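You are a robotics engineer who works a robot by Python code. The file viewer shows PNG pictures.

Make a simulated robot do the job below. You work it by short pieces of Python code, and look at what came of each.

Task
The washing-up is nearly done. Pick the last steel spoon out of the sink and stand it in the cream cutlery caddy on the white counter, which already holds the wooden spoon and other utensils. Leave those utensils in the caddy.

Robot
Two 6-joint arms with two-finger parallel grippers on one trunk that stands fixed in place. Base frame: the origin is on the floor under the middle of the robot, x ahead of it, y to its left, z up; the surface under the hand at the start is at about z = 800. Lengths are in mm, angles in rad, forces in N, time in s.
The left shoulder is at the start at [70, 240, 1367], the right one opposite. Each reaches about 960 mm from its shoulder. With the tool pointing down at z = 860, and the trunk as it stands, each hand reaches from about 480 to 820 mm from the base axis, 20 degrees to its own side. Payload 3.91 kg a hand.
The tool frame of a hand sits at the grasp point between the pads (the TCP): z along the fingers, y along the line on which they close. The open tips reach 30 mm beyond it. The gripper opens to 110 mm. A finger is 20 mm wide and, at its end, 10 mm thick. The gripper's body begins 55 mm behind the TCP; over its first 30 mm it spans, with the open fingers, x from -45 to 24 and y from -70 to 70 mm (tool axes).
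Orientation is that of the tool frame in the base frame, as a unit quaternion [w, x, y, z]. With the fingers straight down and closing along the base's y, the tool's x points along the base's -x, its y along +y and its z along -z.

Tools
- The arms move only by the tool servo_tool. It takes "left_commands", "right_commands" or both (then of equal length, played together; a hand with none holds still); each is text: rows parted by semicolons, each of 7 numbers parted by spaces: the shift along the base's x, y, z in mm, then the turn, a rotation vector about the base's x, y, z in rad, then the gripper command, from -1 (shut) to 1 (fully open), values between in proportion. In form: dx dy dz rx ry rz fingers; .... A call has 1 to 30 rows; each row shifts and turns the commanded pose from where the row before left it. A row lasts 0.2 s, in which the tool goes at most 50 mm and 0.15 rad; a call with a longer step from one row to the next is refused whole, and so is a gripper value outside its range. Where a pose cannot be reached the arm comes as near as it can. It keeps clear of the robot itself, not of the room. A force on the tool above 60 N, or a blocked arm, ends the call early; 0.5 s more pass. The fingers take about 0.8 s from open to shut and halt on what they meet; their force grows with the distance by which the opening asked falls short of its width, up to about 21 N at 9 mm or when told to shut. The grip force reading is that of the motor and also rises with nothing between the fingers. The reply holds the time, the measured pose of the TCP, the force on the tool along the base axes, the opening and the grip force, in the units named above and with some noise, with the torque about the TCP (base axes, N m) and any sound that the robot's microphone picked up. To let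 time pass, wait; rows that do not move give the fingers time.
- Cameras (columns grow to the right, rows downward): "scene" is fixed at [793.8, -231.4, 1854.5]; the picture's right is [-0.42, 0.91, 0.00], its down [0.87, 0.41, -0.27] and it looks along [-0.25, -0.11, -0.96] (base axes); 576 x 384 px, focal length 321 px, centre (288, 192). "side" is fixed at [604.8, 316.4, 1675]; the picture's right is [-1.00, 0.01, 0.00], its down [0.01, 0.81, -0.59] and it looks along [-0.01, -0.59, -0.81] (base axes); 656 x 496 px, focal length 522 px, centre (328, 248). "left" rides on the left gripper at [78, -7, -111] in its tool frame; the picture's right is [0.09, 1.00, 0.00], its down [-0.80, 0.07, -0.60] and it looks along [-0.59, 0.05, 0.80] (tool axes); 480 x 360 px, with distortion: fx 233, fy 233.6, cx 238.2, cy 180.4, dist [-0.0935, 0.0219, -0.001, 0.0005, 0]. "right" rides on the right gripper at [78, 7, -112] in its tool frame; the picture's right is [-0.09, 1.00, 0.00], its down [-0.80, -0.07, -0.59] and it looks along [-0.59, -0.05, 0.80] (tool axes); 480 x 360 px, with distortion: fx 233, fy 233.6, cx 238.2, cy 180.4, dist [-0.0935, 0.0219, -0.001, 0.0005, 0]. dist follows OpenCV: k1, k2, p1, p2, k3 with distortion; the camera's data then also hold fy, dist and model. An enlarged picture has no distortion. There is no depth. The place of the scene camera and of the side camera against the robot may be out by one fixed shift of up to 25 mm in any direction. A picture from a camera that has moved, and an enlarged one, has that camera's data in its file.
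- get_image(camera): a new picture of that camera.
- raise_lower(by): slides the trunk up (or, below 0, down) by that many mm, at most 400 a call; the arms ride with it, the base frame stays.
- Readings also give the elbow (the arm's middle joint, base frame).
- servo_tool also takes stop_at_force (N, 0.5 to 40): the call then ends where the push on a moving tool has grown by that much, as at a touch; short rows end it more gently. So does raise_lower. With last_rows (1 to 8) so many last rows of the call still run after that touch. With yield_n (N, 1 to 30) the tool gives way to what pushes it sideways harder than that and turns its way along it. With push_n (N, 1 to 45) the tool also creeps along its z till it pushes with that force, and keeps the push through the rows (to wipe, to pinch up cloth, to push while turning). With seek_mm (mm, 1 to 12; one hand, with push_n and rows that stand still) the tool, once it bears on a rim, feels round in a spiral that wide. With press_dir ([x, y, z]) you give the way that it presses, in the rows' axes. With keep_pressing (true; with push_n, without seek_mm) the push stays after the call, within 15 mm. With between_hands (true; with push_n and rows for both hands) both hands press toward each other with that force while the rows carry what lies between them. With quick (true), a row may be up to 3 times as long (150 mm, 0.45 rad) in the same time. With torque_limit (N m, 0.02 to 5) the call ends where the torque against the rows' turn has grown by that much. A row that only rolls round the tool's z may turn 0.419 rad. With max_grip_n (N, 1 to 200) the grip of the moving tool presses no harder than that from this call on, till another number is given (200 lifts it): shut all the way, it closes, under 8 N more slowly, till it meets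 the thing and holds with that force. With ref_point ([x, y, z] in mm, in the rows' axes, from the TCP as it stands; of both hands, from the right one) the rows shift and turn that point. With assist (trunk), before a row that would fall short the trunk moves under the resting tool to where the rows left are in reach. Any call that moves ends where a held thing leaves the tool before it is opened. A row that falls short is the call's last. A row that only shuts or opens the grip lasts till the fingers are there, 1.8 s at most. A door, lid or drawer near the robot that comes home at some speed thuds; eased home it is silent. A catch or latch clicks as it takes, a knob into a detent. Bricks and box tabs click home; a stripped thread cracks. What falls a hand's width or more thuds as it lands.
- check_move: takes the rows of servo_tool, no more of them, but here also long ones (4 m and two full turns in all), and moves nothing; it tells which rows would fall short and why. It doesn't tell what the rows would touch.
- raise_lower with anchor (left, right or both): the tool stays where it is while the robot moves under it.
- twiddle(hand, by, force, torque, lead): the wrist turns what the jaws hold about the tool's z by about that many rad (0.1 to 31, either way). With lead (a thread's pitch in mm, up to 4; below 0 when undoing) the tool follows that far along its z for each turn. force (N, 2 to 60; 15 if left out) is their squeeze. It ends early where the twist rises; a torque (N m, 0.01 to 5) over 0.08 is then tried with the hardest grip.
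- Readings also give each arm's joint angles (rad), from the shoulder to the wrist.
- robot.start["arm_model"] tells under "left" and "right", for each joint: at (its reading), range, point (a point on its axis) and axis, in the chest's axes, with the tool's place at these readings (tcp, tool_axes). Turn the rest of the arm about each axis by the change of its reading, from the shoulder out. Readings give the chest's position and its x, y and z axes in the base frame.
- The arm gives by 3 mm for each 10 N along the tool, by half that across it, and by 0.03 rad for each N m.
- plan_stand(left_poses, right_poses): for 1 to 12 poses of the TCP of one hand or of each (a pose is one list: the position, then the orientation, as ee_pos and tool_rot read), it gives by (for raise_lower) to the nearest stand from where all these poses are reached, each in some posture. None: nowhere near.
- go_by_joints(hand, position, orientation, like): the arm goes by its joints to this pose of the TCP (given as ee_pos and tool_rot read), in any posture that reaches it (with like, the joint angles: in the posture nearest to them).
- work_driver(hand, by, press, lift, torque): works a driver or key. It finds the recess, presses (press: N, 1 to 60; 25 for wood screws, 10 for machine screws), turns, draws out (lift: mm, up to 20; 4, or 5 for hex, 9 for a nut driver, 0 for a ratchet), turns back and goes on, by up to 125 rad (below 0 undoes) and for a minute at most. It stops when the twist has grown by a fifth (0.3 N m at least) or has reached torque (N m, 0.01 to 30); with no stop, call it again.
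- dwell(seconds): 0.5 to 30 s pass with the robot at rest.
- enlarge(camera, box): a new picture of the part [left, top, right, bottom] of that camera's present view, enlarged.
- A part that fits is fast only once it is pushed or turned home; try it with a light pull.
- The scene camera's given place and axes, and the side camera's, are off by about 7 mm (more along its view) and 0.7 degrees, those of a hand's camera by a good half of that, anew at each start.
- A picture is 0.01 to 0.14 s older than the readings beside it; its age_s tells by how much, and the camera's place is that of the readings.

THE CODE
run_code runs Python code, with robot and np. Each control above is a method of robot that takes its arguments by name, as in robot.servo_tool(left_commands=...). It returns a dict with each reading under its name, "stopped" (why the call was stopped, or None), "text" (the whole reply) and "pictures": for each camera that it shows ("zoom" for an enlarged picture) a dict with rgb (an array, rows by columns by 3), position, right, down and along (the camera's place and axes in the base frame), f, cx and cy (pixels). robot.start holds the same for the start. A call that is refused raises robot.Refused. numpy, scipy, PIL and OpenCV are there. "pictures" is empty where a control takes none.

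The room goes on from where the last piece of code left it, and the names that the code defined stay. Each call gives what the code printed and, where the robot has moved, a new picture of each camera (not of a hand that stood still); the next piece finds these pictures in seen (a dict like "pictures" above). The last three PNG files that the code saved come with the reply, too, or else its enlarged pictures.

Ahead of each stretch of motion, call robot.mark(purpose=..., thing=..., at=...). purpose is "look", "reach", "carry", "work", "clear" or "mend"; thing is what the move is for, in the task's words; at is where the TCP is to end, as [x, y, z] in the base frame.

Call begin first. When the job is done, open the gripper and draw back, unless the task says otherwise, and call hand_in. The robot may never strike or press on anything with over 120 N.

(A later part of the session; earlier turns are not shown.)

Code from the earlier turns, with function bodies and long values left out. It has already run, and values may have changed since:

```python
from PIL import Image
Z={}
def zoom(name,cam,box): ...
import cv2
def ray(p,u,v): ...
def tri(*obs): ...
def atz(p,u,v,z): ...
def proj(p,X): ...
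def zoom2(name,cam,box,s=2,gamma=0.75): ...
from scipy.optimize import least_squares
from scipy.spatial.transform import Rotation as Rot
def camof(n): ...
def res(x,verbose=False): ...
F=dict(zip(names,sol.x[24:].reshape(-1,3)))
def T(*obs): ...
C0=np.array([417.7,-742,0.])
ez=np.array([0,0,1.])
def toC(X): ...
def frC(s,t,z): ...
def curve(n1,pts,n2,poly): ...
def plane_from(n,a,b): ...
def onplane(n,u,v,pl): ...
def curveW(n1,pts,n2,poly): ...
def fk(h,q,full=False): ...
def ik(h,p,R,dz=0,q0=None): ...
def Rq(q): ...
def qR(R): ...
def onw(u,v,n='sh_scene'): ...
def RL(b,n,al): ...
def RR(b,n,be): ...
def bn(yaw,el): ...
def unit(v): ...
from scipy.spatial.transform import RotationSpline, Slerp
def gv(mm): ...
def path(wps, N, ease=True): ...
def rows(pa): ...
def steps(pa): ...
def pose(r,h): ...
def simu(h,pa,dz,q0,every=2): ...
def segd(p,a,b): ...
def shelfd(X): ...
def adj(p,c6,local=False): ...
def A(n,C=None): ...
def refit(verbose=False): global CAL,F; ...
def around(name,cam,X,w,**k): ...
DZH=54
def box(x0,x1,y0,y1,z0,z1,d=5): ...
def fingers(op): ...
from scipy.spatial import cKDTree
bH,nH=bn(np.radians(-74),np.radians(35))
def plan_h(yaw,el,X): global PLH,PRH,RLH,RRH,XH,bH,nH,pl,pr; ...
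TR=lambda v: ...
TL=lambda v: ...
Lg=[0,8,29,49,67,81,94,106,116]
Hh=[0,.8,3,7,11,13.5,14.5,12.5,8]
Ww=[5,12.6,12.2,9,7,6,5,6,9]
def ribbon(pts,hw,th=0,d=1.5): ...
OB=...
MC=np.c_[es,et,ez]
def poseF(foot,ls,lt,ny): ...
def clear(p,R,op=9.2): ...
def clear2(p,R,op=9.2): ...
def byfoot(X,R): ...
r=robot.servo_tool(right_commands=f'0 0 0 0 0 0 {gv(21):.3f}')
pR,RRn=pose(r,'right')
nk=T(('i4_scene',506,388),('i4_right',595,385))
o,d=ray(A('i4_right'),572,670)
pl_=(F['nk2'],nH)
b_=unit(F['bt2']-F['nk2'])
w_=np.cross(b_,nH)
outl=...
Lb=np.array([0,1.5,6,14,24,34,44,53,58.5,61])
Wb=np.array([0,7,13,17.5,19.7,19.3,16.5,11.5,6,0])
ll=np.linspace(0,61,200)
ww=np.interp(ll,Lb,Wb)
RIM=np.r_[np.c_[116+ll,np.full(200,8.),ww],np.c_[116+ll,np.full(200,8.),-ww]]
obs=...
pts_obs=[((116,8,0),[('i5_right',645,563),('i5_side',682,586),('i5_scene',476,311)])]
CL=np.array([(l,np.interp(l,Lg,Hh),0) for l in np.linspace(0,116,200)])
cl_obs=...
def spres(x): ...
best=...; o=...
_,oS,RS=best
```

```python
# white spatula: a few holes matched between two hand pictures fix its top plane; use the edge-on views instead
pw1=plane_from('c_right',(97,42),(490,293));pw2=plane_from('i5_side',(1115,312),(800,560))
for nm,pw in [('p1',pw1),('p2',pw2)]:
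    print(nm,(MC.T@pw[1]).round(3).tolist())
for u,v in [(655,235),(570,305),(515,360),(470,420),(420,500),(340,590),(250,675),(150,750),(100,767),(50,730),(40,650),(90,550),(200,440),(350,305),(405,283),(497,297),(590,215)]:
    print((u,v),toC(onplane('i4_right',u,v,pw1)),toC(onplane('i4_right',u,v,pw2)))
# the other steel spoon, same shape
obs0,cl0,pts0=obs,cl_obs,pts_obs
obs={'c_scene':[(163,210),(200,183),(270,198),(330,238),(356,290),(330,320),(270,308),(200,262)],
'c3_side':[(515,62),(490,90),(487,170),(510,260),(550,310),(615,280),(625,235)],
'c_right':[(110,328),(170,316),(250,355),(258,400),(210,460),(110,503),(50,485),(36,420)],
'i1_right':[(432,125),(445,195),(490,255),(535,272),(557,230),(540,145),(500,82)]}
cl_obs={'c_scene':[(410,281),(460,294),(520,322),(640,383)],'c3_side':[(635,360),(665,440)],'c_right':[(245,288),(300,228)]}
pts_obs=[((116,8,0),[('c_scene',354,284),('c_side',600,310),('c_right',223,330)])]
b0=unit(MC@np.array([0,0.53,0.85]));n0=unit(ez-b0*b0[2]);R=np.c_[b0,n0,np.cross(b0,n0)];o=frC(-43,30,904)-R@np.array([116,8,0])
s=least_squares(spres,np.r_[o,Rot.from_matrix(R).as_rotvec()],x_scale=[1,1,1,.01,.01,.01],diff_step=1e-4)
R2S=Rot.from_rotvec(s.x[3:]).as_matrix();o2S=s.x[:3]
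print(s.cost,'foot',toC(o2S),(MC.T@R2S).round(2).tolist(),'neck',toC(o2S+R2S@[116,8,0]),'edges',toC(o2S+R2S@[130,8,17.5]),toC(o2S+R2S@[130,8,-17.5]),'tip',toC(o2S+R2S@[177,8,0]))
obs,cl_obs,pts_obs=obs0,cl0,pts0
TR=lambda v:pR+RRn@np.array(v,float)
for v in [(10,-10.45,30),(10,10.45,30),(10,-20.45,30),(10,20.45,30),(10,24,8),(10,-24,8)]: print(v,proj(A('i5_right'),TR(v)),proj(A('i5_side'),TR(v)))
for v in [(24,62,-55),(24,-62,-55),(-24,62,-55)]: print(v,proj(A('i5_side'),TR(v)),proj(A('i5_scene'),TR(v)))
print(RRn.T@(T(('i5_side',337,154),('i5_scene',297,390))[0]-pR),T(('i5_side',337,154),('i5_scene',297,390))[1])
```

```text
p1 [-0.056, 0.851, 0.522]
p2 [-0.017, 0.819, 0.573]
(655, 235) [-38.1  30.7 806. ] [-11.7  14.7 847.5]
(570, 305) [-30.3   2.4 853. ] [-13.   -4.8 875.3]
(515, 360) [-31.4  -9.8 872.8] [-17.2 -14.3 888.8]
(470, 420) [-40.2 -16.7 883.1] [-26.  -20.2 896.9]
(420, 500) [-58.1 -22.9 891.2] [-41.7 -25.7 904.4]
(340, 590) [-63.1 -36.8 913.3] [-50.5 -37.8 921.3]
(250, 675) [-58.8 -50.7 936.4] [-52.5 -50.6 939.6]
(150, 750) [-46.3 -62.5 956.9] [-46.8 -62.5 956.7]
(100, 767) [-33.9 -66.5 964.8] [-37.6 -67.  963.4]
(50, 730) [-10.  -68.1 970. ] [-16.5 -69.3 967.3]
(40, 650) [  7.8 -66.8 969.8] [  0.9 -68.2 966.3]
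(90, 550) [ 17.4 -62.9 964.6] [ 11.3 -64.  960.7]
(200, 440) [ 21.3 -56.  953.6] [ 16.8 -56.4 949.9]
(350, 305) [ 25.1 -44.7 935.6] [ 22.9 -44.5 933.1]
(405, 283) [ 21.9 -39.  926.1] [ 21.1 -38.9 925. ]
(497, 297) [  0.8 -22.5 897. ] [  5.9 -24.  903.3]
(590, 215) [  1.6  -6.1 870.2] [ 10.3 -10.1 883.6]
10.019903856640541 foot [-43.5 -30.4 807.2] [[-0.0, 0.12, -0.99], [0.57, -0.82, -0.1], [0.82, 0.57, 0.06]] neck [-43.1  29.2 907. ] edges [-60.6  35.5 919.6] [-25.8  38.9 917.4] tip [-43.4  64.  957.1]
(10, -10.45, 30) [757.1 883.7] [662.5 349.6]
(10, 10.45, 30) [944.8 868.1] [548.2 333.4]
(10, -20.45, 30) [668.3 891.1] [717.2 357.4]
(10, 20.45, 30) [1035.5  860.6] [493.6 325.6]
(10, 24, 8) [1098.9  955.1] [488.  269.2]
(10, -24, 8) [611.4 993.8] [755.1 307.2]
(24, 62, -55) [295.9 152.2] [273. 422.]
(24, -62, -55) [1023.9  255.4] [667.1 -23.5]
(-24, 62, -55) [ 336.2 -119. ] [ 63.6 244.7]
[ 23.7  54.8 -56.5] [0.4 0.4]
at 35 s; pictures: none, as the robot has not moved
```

```python
SPM=np.array([(l,np.interp(l,Lg,Hh),k*np.interp(l,Lg,Ww)/2) for l in np.arange(0,117,2.) for k in(-1,-.5,0,.5,1)]+
 [(116+l,8-8.5*(1-k*k)*(1-((l-29)/32)**2),k*np.interp(l,Lb,Wb)) for l in np.arange(0,61.1,1.5) for k in np.linspace(-1,1,21)])
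OB['steel']=(SPM@R2S.T+o2S-C0)@MC
OB['white']=ribbon([(-18,30,803),(-17,-15,884),(-16,-19,891),(-14,-27,903),(-16,-37,920),(-17,-50,940),(-18,-62,958),(-18,-69,969)],[7,8,11,24,32,33,27,12],2.5)
OB['wood']=ribbon([(7,-28,803),(11.6,-7,849),(12.9,4.7,873),(14.4,16,896),(14.3,27.7,914),(15.5,42.5,929),(15,48,937),(14,61,955),(12.4,74,973),(11,79,982)],[7,7,6.5,5.5,5,6,16,20,15,3],2.5)
KD={k:cKDTree(v) for k,v in OB.items()}
BODY=np.concatenate([box(-24,24,-58,58,-106,-56,5),box(-47,-24,-18,18,-108,-54,5),box(70,102,-8,22,-141,-102,6),box(-35,35,-35,35,-150,-106,8)])
def dist(pts,p,R):
    X=(pts@R.T+p-C0)@MC;d={k:t.query(X,distance_upper_bound=40)[0].min() for k,t in KD.items()};d['wall']=(80.5+0.075*X[:,0]-X[:,1]).min();return d
def fmt(d): return ' '.join(f'{k}:{d[k]:.1f}' for k in sorted(d,key=d.get)[:3])
RIMW=RIM@RS.T+oS
def grasp(tilt,yaw,roll,depth,dx):
    # closing axis: t turned toward s by yaw, raised by roll; tilt: hand toward +s
    y=unit([np.sin(np.radians(yaw))*np.cos(np.radians(roll)),np.cos(np.radians(yaw))*np.cos(np.radians(roll)),np.sin(np.radians(roll))]);y=MC@y
    z0=unit(-ez-y*(-ez@y));x0=np.cross(y,z0);z=np.cos(np.radians(tilt))*z0-np.sin(np.radians(tilt))*x0;R=np.c_[np.cross(y,z),y,z]
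    L=RIMW@R;wa=np.exp((L[:,1]-L[:,1].max())/0.4);wb=np.exp((L[:,1].min()-L[:,1])/0.4)
    a=wa@L/wa.sum();b=wb@L/wb.sum()
    c=np.array([(a[0]+b[0])/2-dx,(L[:,1].max()+L[:,1].min())/2,max(a[2],b[2])-(30-depth)])
    return R@c,R,np.ptp(L[:,1]),a-c,b-c
res_=[]
for tilt in [5,15,25]:
  for yaw in [15,22,29,36]:
    for roll in [4,10,16,22]:
      for dx in [-5,-2,1,4]:
        p,R,wd,a,b=grasp(tilt,yaw,roll,5,dx)
        if max(abs(a[0]),abs(b[0]))>7: continue
        df=dist(fingers(wd+6),p,R);db=dist(BODY,p,R)
        res_.append((round(min(min(df.values()),min(db.values())-6),1),tilt,yaw,roll,dx,round(wd,1),a,b,fmt(df),fmt(db)))
res_.sort(key=lambda a:-a[0])
for a in res_[:16]: print(*a)
```

```text
-2.6 5 15 4 -2 39.1 [ 0.4 19.2 22.9] [ -4.4 -19.4  25. ] steel:0.3 caddy:0.5 white:0.6 knife:3.4 white:5.1 wall:16.4
-4.3 5 15 4 1 39.1 [ 3.4 19.2 22.9] [ -1.4 -19.4  25. ] steel:0.2 caddy:0.3 white:0.4 knife:1.7 white:5.8 wall:15.4
-4.4 5 22 4 -2 39.9 [ 0.3 19.6 25. ] [ -4.3 -19.6  22.3] caddy:0.3 steel:0.5 white:0.5 knife:1.6 white:6.2 wall:17.2
-4.6 15 36 4 1 40.6 [ 4.1 20.  25. ] [ -2.1 -20.1  13.2] caddy:0.3 steel:0.4 knife:1.9 knife:1.4 white:2.3 orange:21.5
-4.8 5 15 4 4 39.1 [ 6.4 19.2 22.9] [  1.6 -19.4  25. ] caddy:0.3 white:0.4 steel:0.4 knife:1.2 white:6.9 wall:14.4
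-4.8 5 22 4 4 39.9 [ 6.3 19.6 25. ] [  1.7 -19.6  22.3] steel:0.5 caddy:0.5 white:1.0 knife:1.2 white:10.0 wall:14.5
-4.8 15 22 4 4 39.9 [ 6.5 19.6 25. ] [  1.5 -19.6  23.2] steel:0.3 white:0.4 caddy:0.5 white:1.2 knife:4.5 wall:21.2
-4.8 15 29 4 4 40.1 [ 6.7 19.9 25. ] [  1.3 -19.8  18.3] caddy:0.4 steel:0.6 white:1.0 white:1.2 knife:1.5 wall:23.3
-4.9 5 36 4 -2 40.6 [ 0. 20. 25.] [ -4.  -20.1  12.3] caddy:0.5 steel:0.8 knife:2.5 knife:1.1 white:11.3 wall:20.4
-4.9 5 36 16 4 38.3 [ 1.6 18.8 25. ] [  6.4 -18.8  13.8] caddy:0.5 steel:0.9 knife:1.0 knife:1.1 white:10.0 wall:30.6
-5.0 5 15 10 4 39.3 [ 4.2 19.5 22.6] [  3.8 -19.3  25. ] steel:0.3 caddy:0.4 white:0.7 white:1.0 knife:1.1 wall:23.4
-5.0 5 22 4 1 39.9 [ 3.3 19.6 25. ] [ -1.3 -19.6  22.3] steel:0.4 white:0.4 caddy:0.6 knife:1.0 white:8.1 wall:15.9
-5.0 5 22 10 4 39.4 [ 4.2 19.4 25. ] [  3.8 -19.6  22.5] caddy:0.3 steel:0.4 white:0.6 knife:1.0 white:5.6 wall:22.8
-5.0 5 36 4 1 40.6 [ 3. 20. 25.] [ -1.  -20.1  12.3] caddy:0.4 steel:0.7 knife:0.9 knife:1.0 white:13.2 wall:18.4
-5.0 5 36 10 -2 39.2 [-2.2 19.5 25. ] [ -1.8 -19.3  13. ] caddy:0.5 steel:0.7 knife:1.4 knife:1.0 white:7.2 wall:27.3
-5.0 5 36 10 4 39.2 [ 3.8 19.5 25. ] [  4.2 -19.3  13. ] caddy:0.3 steel:0.5 knife:1.0 knife:1.0 white:12.0 wall:23.5
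at 35 s; pictures: none, as the robot has not moved
```

```python
from scipy.optimize import differential_evolution
def sdbox(L,lo,hi):
    q=np.maximum(np.array(lo)-L,L-np.array(hi));return np.linalg.norm(np.maximum(q,0),axis=1)+np.minimum(q.max(1),0)
def thin(v,d):
    _,i=np.unique(np.round(v/d).astype(int),axis=0,return_index=True);return v[i]
OBS={k:thin(OB[k][OB[k][:,2]>868],2.5) for k in['steel','wood','white','orange','fork']}
OBS['caddy']=thin(OB['caddy'][OB['caddy'][:,2]>896],2.5);OBS['caddy']=np.r_[OBS['caddy'],OBS['caddy'][OBS['caddy'][:,2]>908]*[1.05,1.09,1]+[0,0,1]]
kk=OB['knife'];OBS['knife']=kk[(kk[:,2]>940)&((kk[:,0]>-80)|(kk[:,1]>-25))&(kk[:,0]>-115)]
ALLP=np.concatenate(list(OBS.values()));LAB=np.concatenate([[k]*len(v) for k,v in OBS.items()])
CORN=np.array([(x,y,z) for x in(-24,24) for y in(-57,57) for z in(-56,-104)],float)
def handsd(pc,Rc,op,verbose=False):
    L=(ALLP-pc)@Rc;M=L.copy();M[:,1]=np.abs(M[:,1]);h=op/2
    df=np.minimum(sdbox(M,(-9,h+1,5),(9,h+9,29))-1,np.minimum(sdbox(M,(-10.5,h,-22),(10.5,h+15,6)),sdbox(M,(-12,h,-56),(12,h+18,-22))))
    db=np.minimum(np.minimum(sdbox(M,(-24,-57,-106),(24,57,-56)),sdbox(M,(-47,-18,-108),(-24,18,-54))),sdbox(L,(70,-8,-141),(102,22,-102)))
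    W=CORN@Rc.T+pc;dw=(80.5+0.075*W[:,0]-W[:,1]).min()
    if verbose: return 'F '+fmt({k:df[LAB==k].min() for k in OBS})+' | B '+fmt({**{k:db[LAB==k].min() for k in OBS},'wall':dw})
    return df.min(),min(db.min(),dw)
RIMC=(RIMW-C0)@MC
TAN=np.r_[np.gradient(RIMC[:200],axis=0),np.gradient(RIMC[200:],axis=0)]
from scipy.ndimage import uniform_filter1d
TAN=np.r_[uniform_filter1d(TAN[:200],33,axis=0),uniform_filter1d(TAN[200:],33,axis=0)];TAN/=np.linalg.norm(TAN,axis=1)[:,None]
def Rc_(tilt,yaw,roll):
    y=MC@unit([np.sin(np.radians(yaw))*np.cos(np.radians(roll)),np.cos(np.radians(yaw))*np.cos(np.radians(roll)),np.sin(np.radians(roll))])
    z0=unit(-ez-y*(-ez@y));x0=np.cross(y,z0);z=np.cos(np.radians(tilt))*z0-np.sin(np.radians(tilt))*x0
    return MC.T@np.c_[np.cross(y,z),y,z]
def geval(x,lim,verbose=False):
    Rc=Rc_(*x[:3]);tip=np.array([x[3],7,x[4]]);pc=tip-30*Rc[:,2];L=(RIMC-pc)@Rc
    m=(np.abs(L[:,0])<8)&(L[:,2]<27.5)
    if m.sum()<10: return 100
    ia=np.where(m)[0][L[m,1].argmax()];ib=np.where(m)[0][L[m,1].argmin()]
    m2=(np.abs(L[:,0])<11)&(L[:,2]<31);hi,lo=L[m2,1].max(),L[m2,1].min()
    pc=pc+Rc[:,1]*(hi+lo)/2;op=hi-lo+4
    ta=np.degrees(np.arcsin(abs(TAN[ia]@Rc[:,1])));tb=np.degrees(np.arcsin(abs(TAN[ib]@Rc[:,1])));ab=L[ia]-L[ib];an=np.degrees(np.arccos(ab[1]/np.linalg.norm(ab)))
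    df,db=handsd(pc,Rc,op)
    if verbose: print(x,'op',round(op,1),'l',RIM[ia,0].round(),RIM[ib,0].round(),'taper',round(ta),round(tb),'line',round(an),L[ia],L[ib],handsd(pc,Rc,op,True));return pc,Rc,op
    return -min(df,db-3)+0.5*(max(0,ta-lim)+max(0,tb-lim)+max(0,an-18))
import time
GS={}
for lim in [8,16,24]:
    t0=time.time();s=differential_evolution(geval,[(-15,45),(-20,60),(-25,25),(-68,-20),(880,920)],args=(lim,),popsize=12,maxiter=45,seed=1,polish=False)
    print(lim,round(s.fun,1),round(time.time()-t0));GS[lim]=(s.x,)+geval(s.x,lim,True)
```

```text
8 -2.5 14
[ 14.8  35.4 -10.6 -38.4 894.2] op 47.9 l 131.0 157.0 taper 8 8 line 10 [-1.4 17.8 27.4] [ -8.  -25.2  24.1] F caddy:2.5 white:2.6 steel:4.2 | B wood:5.9 knife:11.7 white:15.9
16 -3.3 12
[ 10.5  37.   -9.9 -35.8 896. ] op 48.0 l 136.0 156.0 taper 16 10 line 2 [-6.7 15.5 27.4] [ -7.9 -26.3  26.1] F caddy:3.4 white:3.4 steel:5.1 | B wood:6.5 knife:6.8 wall:15.2
24 -3.4 9
[ 11.2  36.6  -9.2 -36.4 896.9] op 47.5 l 137.0 157.0 taper 18 8 line 2 [-7.1 15.7 27.4] [ -8.  -25.8  26.3] F caddy:3.4 white:3.6 steel:4.4 | B knife:6.6 wood:8.1 wall:16.3
at 35 s; pictures: none, as the robot has not moved
```

```python
def geval2(x,dep,xm,verbose=False):
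    Rc=Rc_(*x[:3]);tip=np.array([x[3],7,x[4]]);pc=tip-30*Rc[:,2];L=(RIMC-pc)@Rc
    wa=np.exp((L[:,1]-L[:,1].max())/0.4);wb=np.exp((L[:,1].min()-L[:,1])/0.4);a=wa@L/wa.sum();b=wb@L/wb.sum()
    hi,lo=L[:,1].max(),L[:,1].min();pc=pc+Rc[:,1]*(hi+lo)/2;op=hi-lo+4
    ab=a-b;an=np.degrees(np.arccos(ab[1]/np.linalg.norm(ab)));df,db=handsd(pc,Rc,op)
    if verbose: print(x,'op',round(op,1),'line',round(an),a,b,handsd(pc,Rc,op,True));return pc,Rc,op
    return -min(df,db-3)+2*(max(0,max(a[2],b[2])-30+dep)+max(0,max(abs(a[0]),abs(b[0]))-xm))+0.5*max(0,an-16)
for dep,xm in [(4,7),(5,6),(6,6)]:
    s=differential_evolution(geval2,[(-10,40),(10,60),(-25,15),(-55,-25),(880,905)],args=(dep,xm),popsize=12,maxiter=50,seed=1,polish=False)
    print(dep,xm,round(s.fun,1));GS[(dep,xm)]=(s.x,)+geval2(s.x,dep,xm,True)
```

```text
4 7 1.0
[ 13.6  31.1   0.6 -41.3 891. ] op 44.8 line 16 [ 1.1 19.4 25.8] [ -7.  -21.   17.5] F steel:-1.0 white:-1.0 caddy:0.8 | B knife:2.0 white:2.1 wood:20.0
5 6 1.7
[ 11.4  28.6   2.8 -40.7 890.8] op 44.2 line 13 [-0.1 19.2 25. ] [ -6.  -20.7  18.2] F steel:-1.7 white:-1.5 caddy:1.0 | B white:1.4 knife:1.5 wood:22.8
6 6 3.2
[  2.8  10.    5.  -46.3 881.7] op 42.8 line 10 [ 5.2 20.9  9.4] [  1.2 -17.4  15. ] F steel:-3.2 white:-2.2 caddy:-0.7 | B knife:-0.1 white:2.1 wood:15.2
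at 35 s; pictures: none, as the robot has not moved
```

```python
xg=np.array([14,34.5,-8,-39.2,892.3]);pcG,RcG,opG=geval(xg,10,True)
oSc=toC(oS);RSc=MC.T@RS
# put the fitted foot on the floor by a small turn about the bowl
bc=oSc+RSc@[143,8,0];ax=unit(np.cross(RSc[:,0],[0,0,1.]))
for sg in np.linspace(-.08,.08,161):
    Rt=Rot.from_rotvec(ax*sg).as_matrix()@RSc
    if abs((bc-Rt@[143,8,0])[2]-803.5)<0.06: RSc2=Rt;oSc2=bc-Rt@[143,8,0]
print(oSc2,np.degrees(np.arccos(RSc2[2,0])))
Rts=RcG.T@RSc2;ots=RcG.T@(oSc2-pcG)   # spoon in tool
SPT=thin(SPM,2.5)
def spoonpose(foot,ls,lt,az):
    b=unit([np.tan(np.radians(ls)),np.tan(np.radians(lt)),1]);n0=np.array([np.cos(np.radians(az)),np.sin(np.radians(az)),0]);n=unit(n0-b*(n0@b))
    return np.array(foot,float),MC.T@np.c_[MC@b,MC@n,np.cross(MC@b,MC@n)]
def handfrom(o,Rs): Rc=Rs@Rts.T;return o-Rc@ots,Rc
def W(pc,Rc): return frC(*pc),MC@Rc
def spd(o,Rs):
    X=SPT@Rs.T+o;return {k:KD[k].query(X,distance_upper_bound=40)[0].min() for k in['steel','wood','white','orange','fork','caddy']}
q0=r['right_joint angles'];print('grasp ik',np.round(ik('right',*W(pcG,RcG),DZH,q0)[0],2).tolist())
for lt in [14,18]:
  for az in [90,105,120,135,150]:
    o,Rs=spoonpose((-7,-25,804),2,lt,az);pc,Rc=handfrom(o,Rs);q,e,pts=ik('right',*W(pc,Rc),DZH,q0)
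    print(lt,az,'S',fmt(spd(o,Rs)),handsd(pc,Rc,52,True),np.round(q,2).tolist(),round(e))
```

```text
[ 14.   34.5  -8.  -39.2 892.3] op 47.4 l 130.0 157.0 taper 3 6 line 13 [ 0.5 18.4 26.9] [ -7.8 -24.4  21.3] F white:0.6 caddy:2.1 steel:3.1 | B wood:7.5 knife:8.3 white:12.0
[ 63.7  -8.1 803.5] 45.0479799442402
grasp ik [0.08, 0.96, 0.0, 1.09, 0.7, -1.45, 1.3]
14 90 S white:0.8 wood:1.4 caddy:7.1 F orange:9.1 wood:11.6 fork:22.9 | B orange:-5.9 white:16.6 knife:34.3 [-0.37, 1.05, 0.0, 1.57, 0.12, -0.96, 0.89] 0
14 105 S white:0.4 wood:2.0 caddy:6.5 F wood:4.2 caddy:17.0 fork:21.0 | B orange:8.7 white:25.1 caddy:36.9 [-0.19, 0.9, 0.0, 1.52, -0.0, -1.25, 0.88] 0
14 120 S white:0.6 wood:3.6 caddy:5.9 F wood:-1.5 caddy:12.5 fork:19.8 | B orange:20.4 caddy:33.4 white:34.2 [-0.02, 0.78, 0.0, 1.41, -0.16, -1.48, 0.9] 0
14 135 S white:0.4 wood:5.3 caddy:5.5 F wood:-3.9 caddy:9.5 fork:15.1 | B orange:26.9 caddy:30.4 fork:37.8 [0.15, 0.69, 0.0, 1.24, -0.3, -1.64, 0.96] 0
14 150 S white:0.3 caddy:4.8 wood:6.3 F wood:-2.7 caddy:7.9 fork:9.6 | B fork:19.6 caddy:24.8 wall:26.2 [0.32, 0.63, 0.0, 1.02, -0.42, -1.76, 1.05] 0
18 90 S white:0.5 wood:1.3 caddy:7.1 F wood:3.4 caddy:15.1 fork:15.9 | B orange:4.4 white:23.0 knife:34.4 [-0.31, 1.04, 0.0, 1.52, 0.22, -0.98, 0.77] 0
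18 105 S white:0.5 wood:2.4 caddy:6.5 F wood:-3.2 caddy:9.0 fork:16.4 | B orange:20.0 white:32.1 caddy:37.8 [-0.13, 0.89, 0.0, 1.47, 0.05, -1.27, 0.79] 0
18 120 S white:0.7 wood:2.7 caddy:5.9 F wood:-4.9 caddy:4.8 fork:10.6 | B orange:28.3 caddy:32.8 white:40.4 [0.05, 0.77, 0.0, 1.34, -0.13, -1.49, 0.82] 0
18 135 S white:0.5 wood:4.4 caddy:5.5 F wood:-5.0 caddy:1.6 fork:6.5 | B caddy:28.5 fork:29.7 wall:36.0 [0.21, 0.68, 0.0, 1.16, -0.3, -1.65, 0.89] 0
18 150 S white:0.6 wood:4.8 caddy:5.2 F wood:-5.0 fork:-0.6 caddy:-0.1 | B fork:14.6 wall:14.9 caddy:21.8 [0.38, 0.62, 0.0, 0.92, -0.43, -1.75, 0.99] 0
at 35 s; pictures: none, as the robot has not moved
```

```python
def feval(x,verbose=False):
    o,Rs=spoonpose((x[0],x[1],804),x[2],x[3],x[4]);pc,Rc=handfrom(o,Rs);d=spd(o,Rs);df,db=handsd(pc,Rc,50);com=Rs@np.array([100,6,0.])
    if verbose: print(x,'com',com,'S',fmt(d),handsd(pc,Rc,50,True),np.round(ik('right',*W(pc,Rc),DZH,q0)[0],2).tolist())
    return -min(min(d.values()),df-1,db-8)+0.5*max(0,CT-com[1])+0.5*max(0,abs(com[0])-9)
for CT in [24,30]:
    s=differential_evolution(feval,[(-10,2),(-28,-15),(-6,6),(8,22),(90,160)],popsize=10,maxiter=30,seed=1,polish=False);feval(s.x,True)
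pG2,RG2=W(pcG,RcG)
pr=path([(pR,RRn,21),(pG2-33*RG2[:,2]+[0,3,0],Slerp([0,1],Rot.from_matrix([RRn,RG2]))(0.7).as_matrix(),36),(pG2-20*RG2[:,2],RG2,47)],6)
for p,R,g in zip(pr[0],pr[1].as_matrix(),pr[2]):
    L=(SPT@RS.T+oS-p)@R;L[:,1]=np.abs(L[:,1])
    print(toC(p),round(g),handsd(toC(p),MC.T@R,g+2,True),'spoon',sdbox(L,(-10,g/2,-55),(10,g/2+10,30)).min().round(1))
print(steps(pr))
```

```text
[ -2.6 -15.4   5.4  11.4 110.2] com [ 7.  25.1 96.7] S white:5.1 wood:5.3 caddy:15.8 F wood:6.2 fork:11.4 caddy:13.9 | B orange:13.3 white:33.3 caddy:34.0 [-0.09, 0.79, 0.0, 1.48, -0.19, -1.35, 0.87]
[  0.2 -18.5   2.2  14.1 101. ] com [ 2.5 30.1 95.5] S wood:4.2 white:6.2 caddy:13.1 F wood:5.2 fork:12.1 caddy:14.7 | B orange:12.2 white:28.8 caddy:38.4 [-0.19, 0.91, 0.0, 1.52, 0.02, -1.19, 0.84]
[-10.6  16.5 958.9] 21 F wood:6.7 steel:8.3 caddy:20.3 | B white:23.1 wall:25.9 orange:31.2 spoon 20.7
[-11.7  14.1 959.2] 23 F wood:8.9 steel:8.9 caddy:20.7 | B white:24.7 wall:26.7 orange:33.1 spoon 20.4
[-14.6   7.8 959.4] 27 F steel:11.6 wood:14.5 caddy:21.7 | B wall:28.5 white:29.6 knife:33.6 spoon 20.6
[-17.9   2.7 957.8] 32 F steel:12.6 white:17.3 wood:17.6 | B knife:28.3 wall:28.9 white:33.4 spoon 19.3
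[-21.8   0.8 952.5] 37 F steel:9.5 white:10.1 wood:17.1 | B knife:22.0 wall:26.3 white:33.5 spoon 15.4
[-25.8   2.2 944.2] 44 F steel:3.8 white:3.9 caddy:6.6 | B knife:15.8 wall:20.9 wood:22.9 spoon 9.6
[-27.2   3.  940.8] 47 F white:2.5 caddy:3.2 steel:3.2 | B knife:13.7 wall:18.6 wood:18.8 spoon 7.6
(np.float64(9.3), np.float64(0.081))
at 35 s; pictures: none, as the robot has not moved
```

```python
pr=path([(pR,RRn,21),(pG2-36*RG2[:,2]+[0,4,0],Slerp([0,1],Rot.from_matrix([RRn,RG2]))(0.7).as_matrix(),36),(pG2-25*RG2[:,2],RG2,46)],7)
robot.mark(purpose='mend',thing='steel spoon, slid too flat in the caddy',at=[float(x) for x in pG2.round(1)])
r=robot.servo_tool(right_commands=rows(pr));print(r['stopped']);print(r['text'])
pR,RRn=pose(r,'right');print('err',RG2.T@(pR-pG2),np.degrees(Rot.from_matrix(RG2.T@RRn).as_rotvec()))
zoom2('j1_right','right',[140,40,350,215],s=3,gamma=0.6);zoom2('j1_side','side',[360,35,450,110],gamma=0.6);zoom2('j1_scene','scene',[155,75,240,132],gamma=0.6)
def over(n,o,R,op):
    im=Z[n]['rgb'].copy()
    for x in np.r_[RIM[::8],CL[::8]]: cv2.circle(im,tuple(int(a) for a in proj(A(n),o+R@x)),2,(255,0,0),-1)
    for sg in(1,-1):
        for x in(10,-10):
            for y in(op/2,op/2+10): cv2.circle(im,tuple(int(a) for a in proj(A(n),pR+RRn@np.array([x,sg*y,30]))),3,(0,255,0),-1)
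    Image.fromarray(im).save(n+'.png')
for n in['j1_right','j1_side','j1_scene']: over(n,oS,RS,r['right_opening'])
```

```text
None
clock: 37.2
left_ee_pos: [643.3, 118.0, 1215.1]
left_tool_rot: [0.348, 0.541, 0.718, -0.266]
left_wrist_force: [0.7, 0.2, -0.1]
left_ft_torque: [-0.02, 0.0, -0.01]
left_opening: 109.4
left_grip_force: 0.0
left_joint angles: [0.62, 0.061, 0.0, 1.712, 0.969, -1.833, -0.801]
left_elbow: [323.3, 264.8, 1101.7]
right_ee_pos: [400.4, -764.2, 946.2]
right_tool_rot: [0.031, 0.731, 0.668, -0.136]
right_wrist_force: [0.0, 0.5, -0.1]
right_ft_torque: [-0.01, -0.01, 0.01]
right_opening: 47.0
right_grip_force: 0.0
right_joint angles: [0.049, 1.0, 0.0, 1.169, 0.75, -1.478, 1.354]
right_elbow: [96.4, -586.3, 1199.2]
right joints allow a turn about the tool's z of: [1.571, -4.363]
trunk travel left (down, up): [-916.0, 24.0]
chest position: [3.1, -2.2, 1421.1]
chest axes: [[1.0, 0.0, -0.0026], [0.0, 1.0, 0.0017], [0.0026, -0.0017, 1.0]]
err [ -0.9  -2.8 -25. ] [-0.1 -0.   0.3]
at 37 s; pictures: scene, right, side, j1_right.png, j1_side.png, j1_scene.png
```

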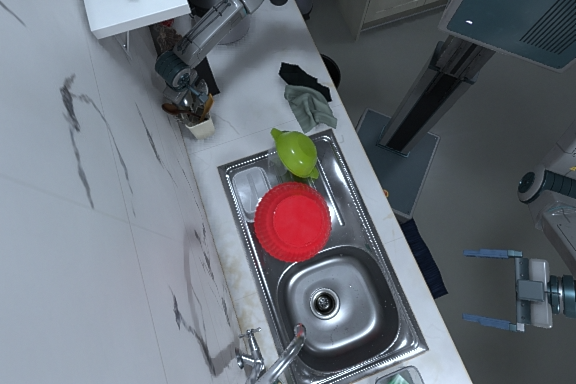

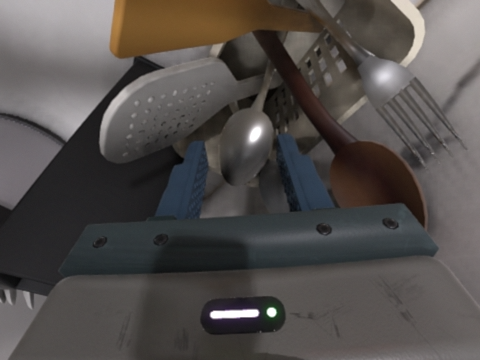

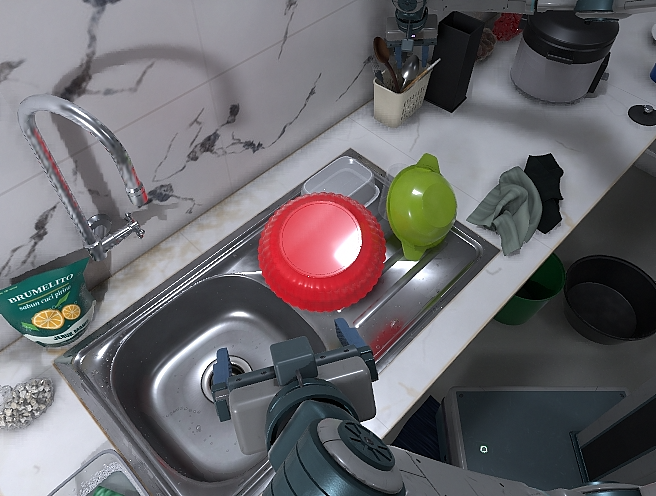

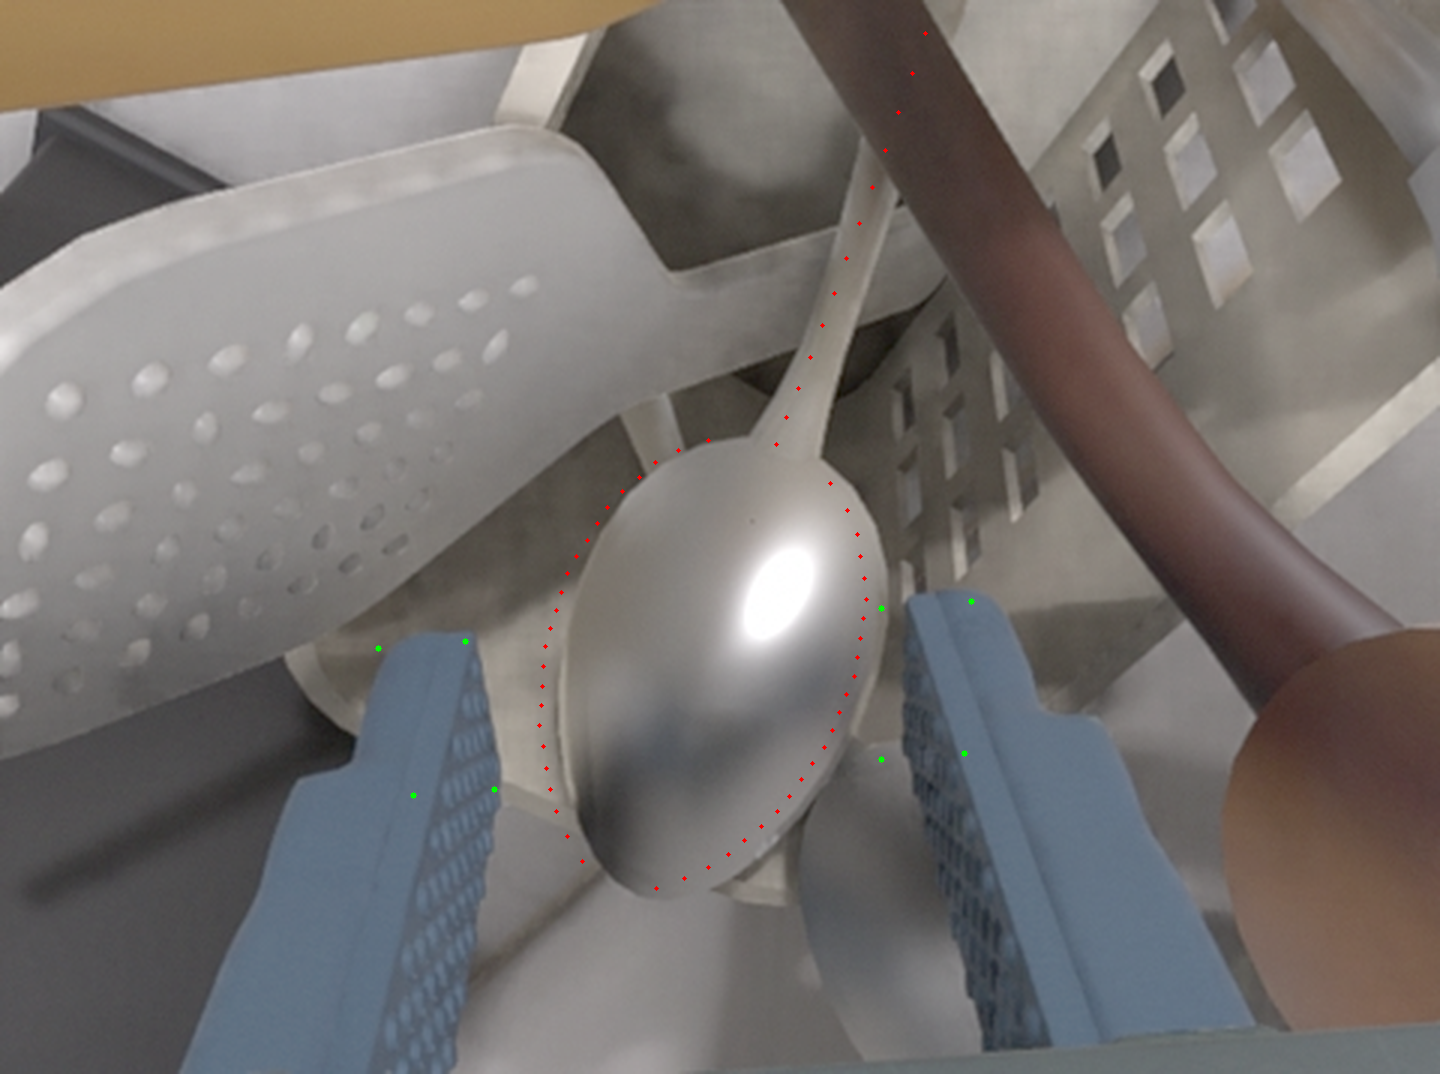

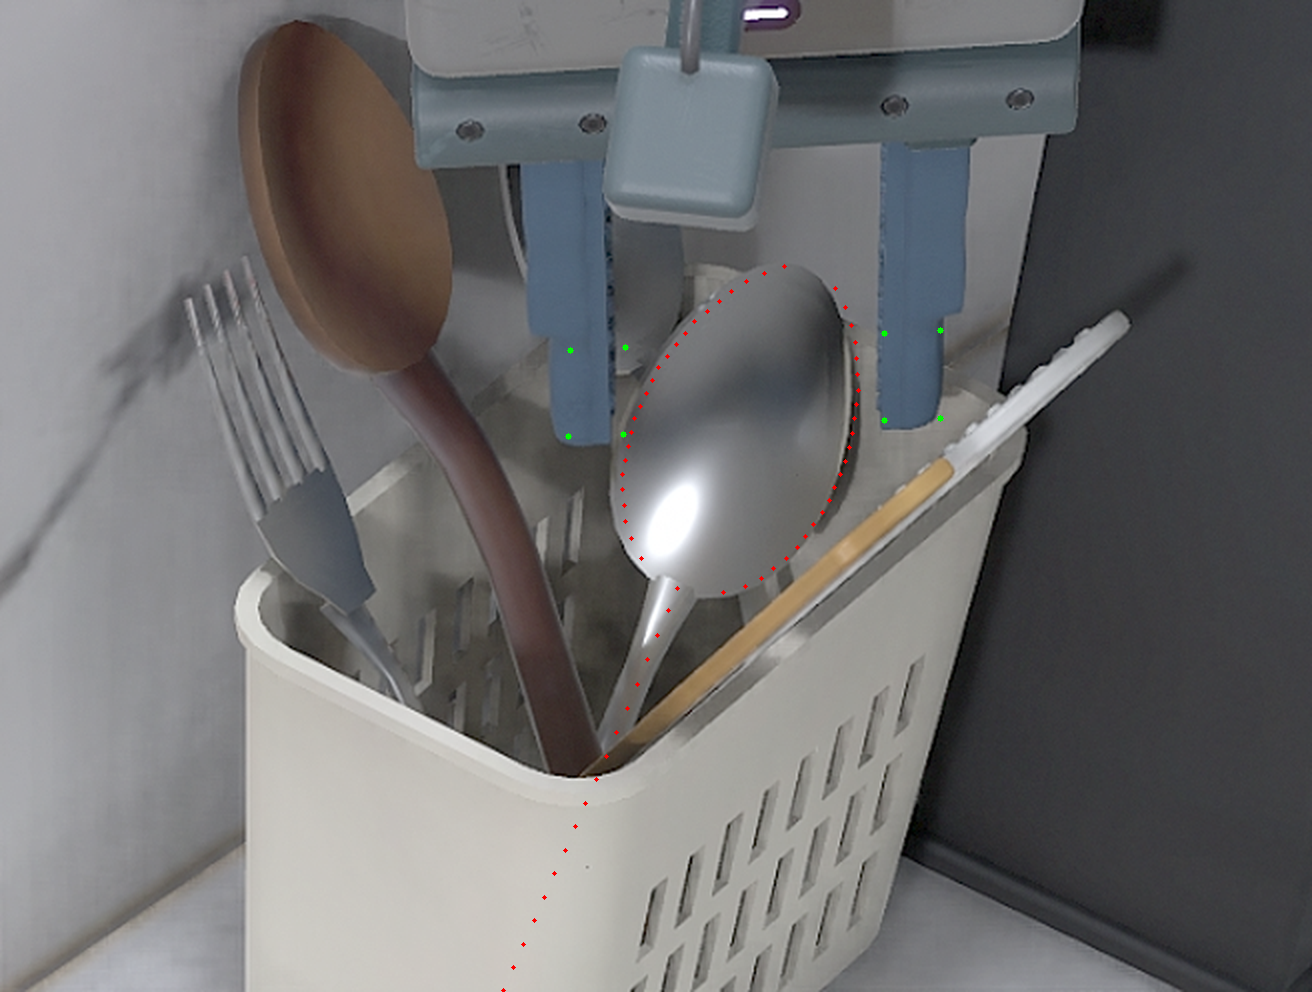

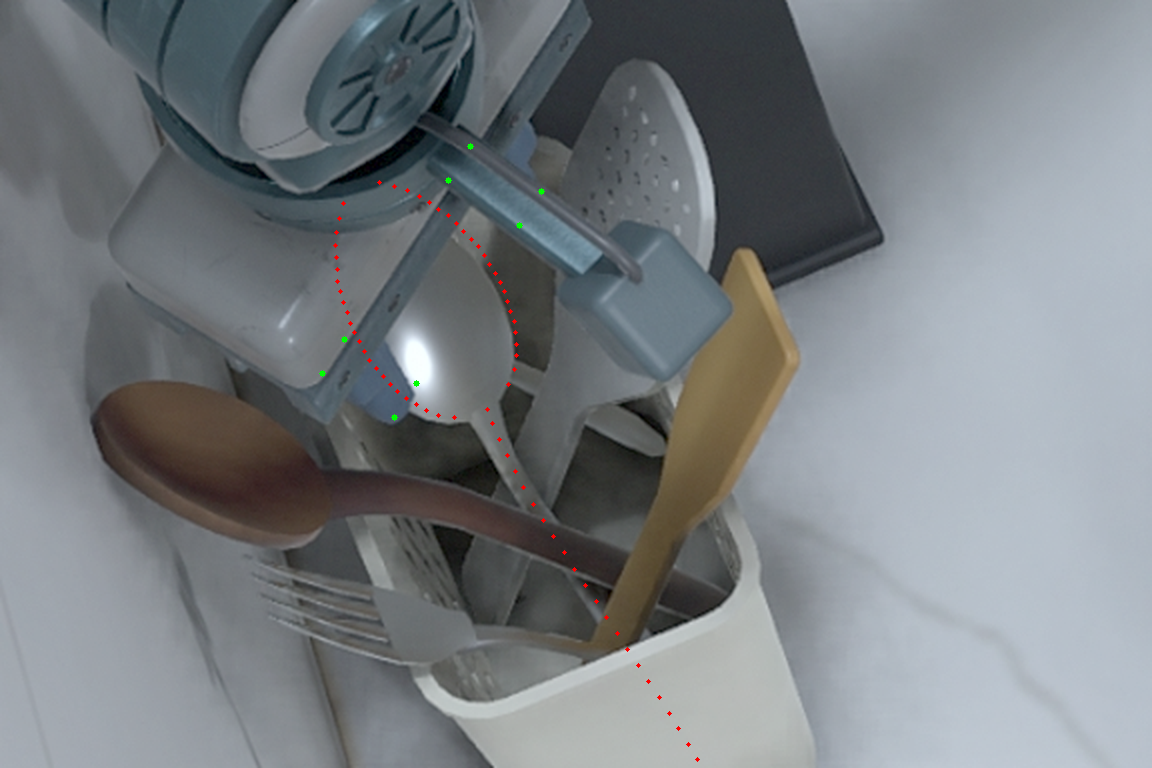

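```python
# shift each camera locally so that the fingertips project where they are seen
def localise(n,tipobs,op):
    cam=A(n);e=[]
    for sg,(u,v) in tipobs:
        X=pR+RRn@np.array([10,sg*(op/2+0.8),30]);c,d=ray(cam,u,v);w=X-c;e.append(w-d*(w@d))
    e=np.mean(e,0);print(n,'shift',e);q=dict(Z[n]);q['position']=np.array(q['position'])+e;Z[n+'L']=q;return e
localise('j1_right',[(-1,(473,631)),(1,(907,596))],47);eS=localise('j1_side',[(-1,(879,429)),(1,(612,443))],47)
obs={'j1_rightL':[(750,437),(690,447),(630,490),(585,565),(561,660),(560,760),(580,840),(620,885),(670,899),(730,880),(800,815),(855,735),(882,650),(887,570),(868,505),(822,458)],
'j1_sideL':[(650,577),(622,540),(610,480),(622,410),(660,345),(720,287),(790,263),(825,275),(850,320),(860,390),(850,450),(820,525),(770,580),(720,598)],
'j1_scene':[(440,421),(470,421),(505,392),(516,340),(505,290)]}
cl_obs={'j1_rightL':[(815,370),(840,280),(868,190)],'j1_sideL':[(652,650),(622,720)],'j1_scene':[(505,465),(530,505),(590,600)]}
pts_obs=[((116,8,0),[('j1_rightL',786,448),('j1_sideL',674,586),('j1_scene',485,415)])]
s=least_squares(spres,np.r_[oS,Rot.from_matrix(RS).as_rotvec()],x_scale=[1,1,1,.01,.01,.01],diff_step=1e-4)
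R=Rot.from_rotvec(s.x[3:]).as_matrix();o=s.x[:3]
print(round(s.cost,1),'foot',toC(o),(MC.T@R).T.round(2).tolist(),'edges',toC(o+R@[143,8,19.7]),toC(o+R@[143,8,-19.7]),'tip',toC(o+R@[177,8,0]))
oS,RS=o,R
L=(RIM@RS.T+oS-pG2)@RG2
for i in list(range(20,110,12))+list(range(290,385,12)): print(RIM[i,0].round(),L[i])
```

```text
j1_right shift [-1.9 -0.7  1. ]
j1_side shift [-1.4 -0.6  1.3]
27.2 foot [ 48.9  -5.7 790.4] [[-0.58, 0.06, 0.82], [-0.73, 0.41, -0.54], [0.36, 0.91, 0.2]] edges [-32.2  23.4 906.5] [-46.5 -12.4 898.8] tip [-58.9   7.4 930.4]
122.0 [ 8.6 20.7 29.6]
126.0 [ 5.6 21.2 26.8]
129.0 [ 2.5 21.6 23.9]
133.0 [-0.3 21.1 21.4]
137.0 [-3.  20.4 18.9]
141.0 [-5.7 19.6 16.4]
144.0 [-8.2 18.  14.1]
148.0 [-10.6  16.4  11.9]
144.0 [  3.5 -17.7  24.9]
147.0 [  1.  -19.   22.5]
151.0 [ -1.6 -20.1  20.1]
155.0 [ -4.4 -20.6  17.6]
158.0 [ -7.2 -21.1  15. ]
162.0 [-10.1 -21.1  12.3]
166.0 [-13.2 -20.6   9.5]
169.0 [-16.3 -20.1   6.6]
at 37 s; pictures: none, as the robot has not moved
```

```python
def spres2(x):
    f=toC(x[:3]);return np.r_[spres(x),(f[2]-803.5)/1.0,max(0,f[0]-62)/1.0]
s=least_squares(spres2,np.r_[oS,Rot.from_matrix(RS).as_rotvec()],x_scale=[1,1,1,.01,.01,.01],diff_step=1e-4)
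R=Rot.from_rotvec(s.x[3:]).as_matrix();o=s.x[:3]
print(round(s.cost,1),'foot',toC(o),(MC.T@R).T.round(2).tolist(),'edges',toC(o+R@[143,8,19.7]),toC(o+R@[143,8,-19.7]),'tip',toC(o+R@[177,8,0]),np.degrees(np.arccos(R[2,0])))
print(spres2(s.x))
oS,RS=o,R
L=(RIM@RS.T+oS-pG2)@RG2
for i in list(range(20,110,12))+list(range(290,385,12)): print(RIM[i,0].round(),L[i])
for dv in [(0,0,0),(0,.5,0),(-1,.5,0),(-1,.5,1)]:
    print(dv,handsd(pcG+RcG@np.array(dv,float),RcG,47,True))
```

```text
34.4 foot [ 61.2  -9.6 802.5] [[-0.68, 0.09, 0.73], [-0.66, 0.37, -0.66], [0.33, 0.92, 0.19]] edges [-34.6  24.5 905.3] [-47.6 -11.9 897.7] tip [-64.2   9.4 926.3] 43.18722223199509
[ 0.8  0.2  0.3  0.2  0.5  0.2  0.4  0.1  1.1  1.6  0.8  1.   0.8  0.8
  0.5  0.3  0.5  0.3  0.7  1.3  1.1  0.8  0.5  1.2  1.5  1.8  1.6  2.2
  2.2  1.2  2.1  1.9  0.6  0.2  0.4  0.3  1.3  1.7  1.3  1.2  2.   1.5
  2.1 -1.1  0.6 -0.2 -0.3  0.5 -0.6  0.6 -1.9  0.8 -1.   0. ]
122.0 [ 8.3 20.8 29. ]
126.0 [ 4.8 21.2 26.6]
129.0 [ 1.4 21.6 24.2]
133.0 [-1.7 21.  22.1]
137.0 [-4.8 20.2 20. ]
141.0 [-7.8 19.3 18. ]
144.0 [-10.5  17.7  16.1]
148.0 [-13.2  16.   14.3]
144.0 [  2.6 -17.7  26.3]
147.0 [ -0.3 -19.1  24.3]
151.0 [ -3.2 -20.3  22.4]
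155.0 [ -6.3 -20.8  20.2]
158.0 [ -9.4 -21.4  18.1]
162.0 [-12.7 -21.4  15.8]
166.0 [-16.1 -21.1  13.4]
169.0 [-19.6 -20.6  11. ]
(0, 0, 0) F white:0.8 caddy:2.2 steel:3.1 | B wood:7.5 knife:8.3 white:12.0
(0, 0.5, 0) F white:1.3 caddy:1.9 steel:3.1 | B wood:7.1 knife:8.7 white:12.2
(-1, 0.5, 0) F caddy:1.2 white:1.6 steel:2.1 | B wood:6.8 knife:8.1 white:12.8
(-1, 0.5, 1) F caddy:1.2 white:1.6 steel:2.0 | B wood:6.3 knife:8.0 white:12.2
at 37 s; pictures: none, as the robot has not moved
```

```python
tg=pG2+RG2@np.array([-0.5,0.2,0])
pr=path([(pR,RRn,46),(tg-17*RG2[:,2],RG2,46),(tg-9*RG2[:,2],RG2,46),(tg,RG2,46)],6,ease=False)
r=robot.servo_tool(right_commands=rows(pr),stop_at_force=2.5);print(r['stopped']);print(r['text'])
pR,RRn=pose(r,'right');print('err',RG2.T@(pR-tg),np.degrees(Rot.from_matrix(RG2.T@RRn).as_rotvec()))
zoom2('j2_right','right',[140,40,350,215],s=3,gamma=0.6);zoom2('j2_side','side',[360,35,450,110],gamma=0.6);zoom2('j2_scene','scene',[155,75,240,132],gamma=0.6);
```

```text
None
clock: 39.3
left_ee_pos: [643.2, 118.0, 1215.1]
left_tool_rot: [0.348, 0.541, 0.718, -0.266]
left_wrist_force: [0.1, -0.1, 0.0]
left_ft_torque: [0.0, 0.04, 0.02]
left_opening: 109.4
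left_grip_force: 0.0
left_joint angles: [0.62, 0.061, 0.0, 1.71, 0.969, -1.833, -0.801]
left_elbow: [323.3, 264.8, 1101.7]
right_ee_pos: [400.9, -769.9, 921.0]
right_tool_rot: [0.032, 0.727, 0.672, -0.135]
right_wrist_force: [-0.6, 1.0, 0.8]
right_ft_torque: [-0.01, -0.01, 0.01]
right_opening: 46.6
right_grip_force: 0.0
right_joint angles: [0.08, 0.956, 0.0, 1.091, 0.703, -1.435, 1.3]
right_elbow: [108.7, -576.6, 1187.9]
right joints allow a turn about the tool's z of: [1.571, -4.189]
trunk travel left (down, up): [-916.0, 24.0]
chest position: [3.0, -1.8, 1421.1]
chest axes: [[1.0, 0.0, -0.0025], [0.0, 1.0, 0.0014], [0.0025, -0.0014, 1.0]]
err [0.1 1.6 0.4] [-0.3 -0.  -0.3]
at 39 s; pictures: scene, right, side, j2_right.png, j2_side.png, j2_scene.png
```

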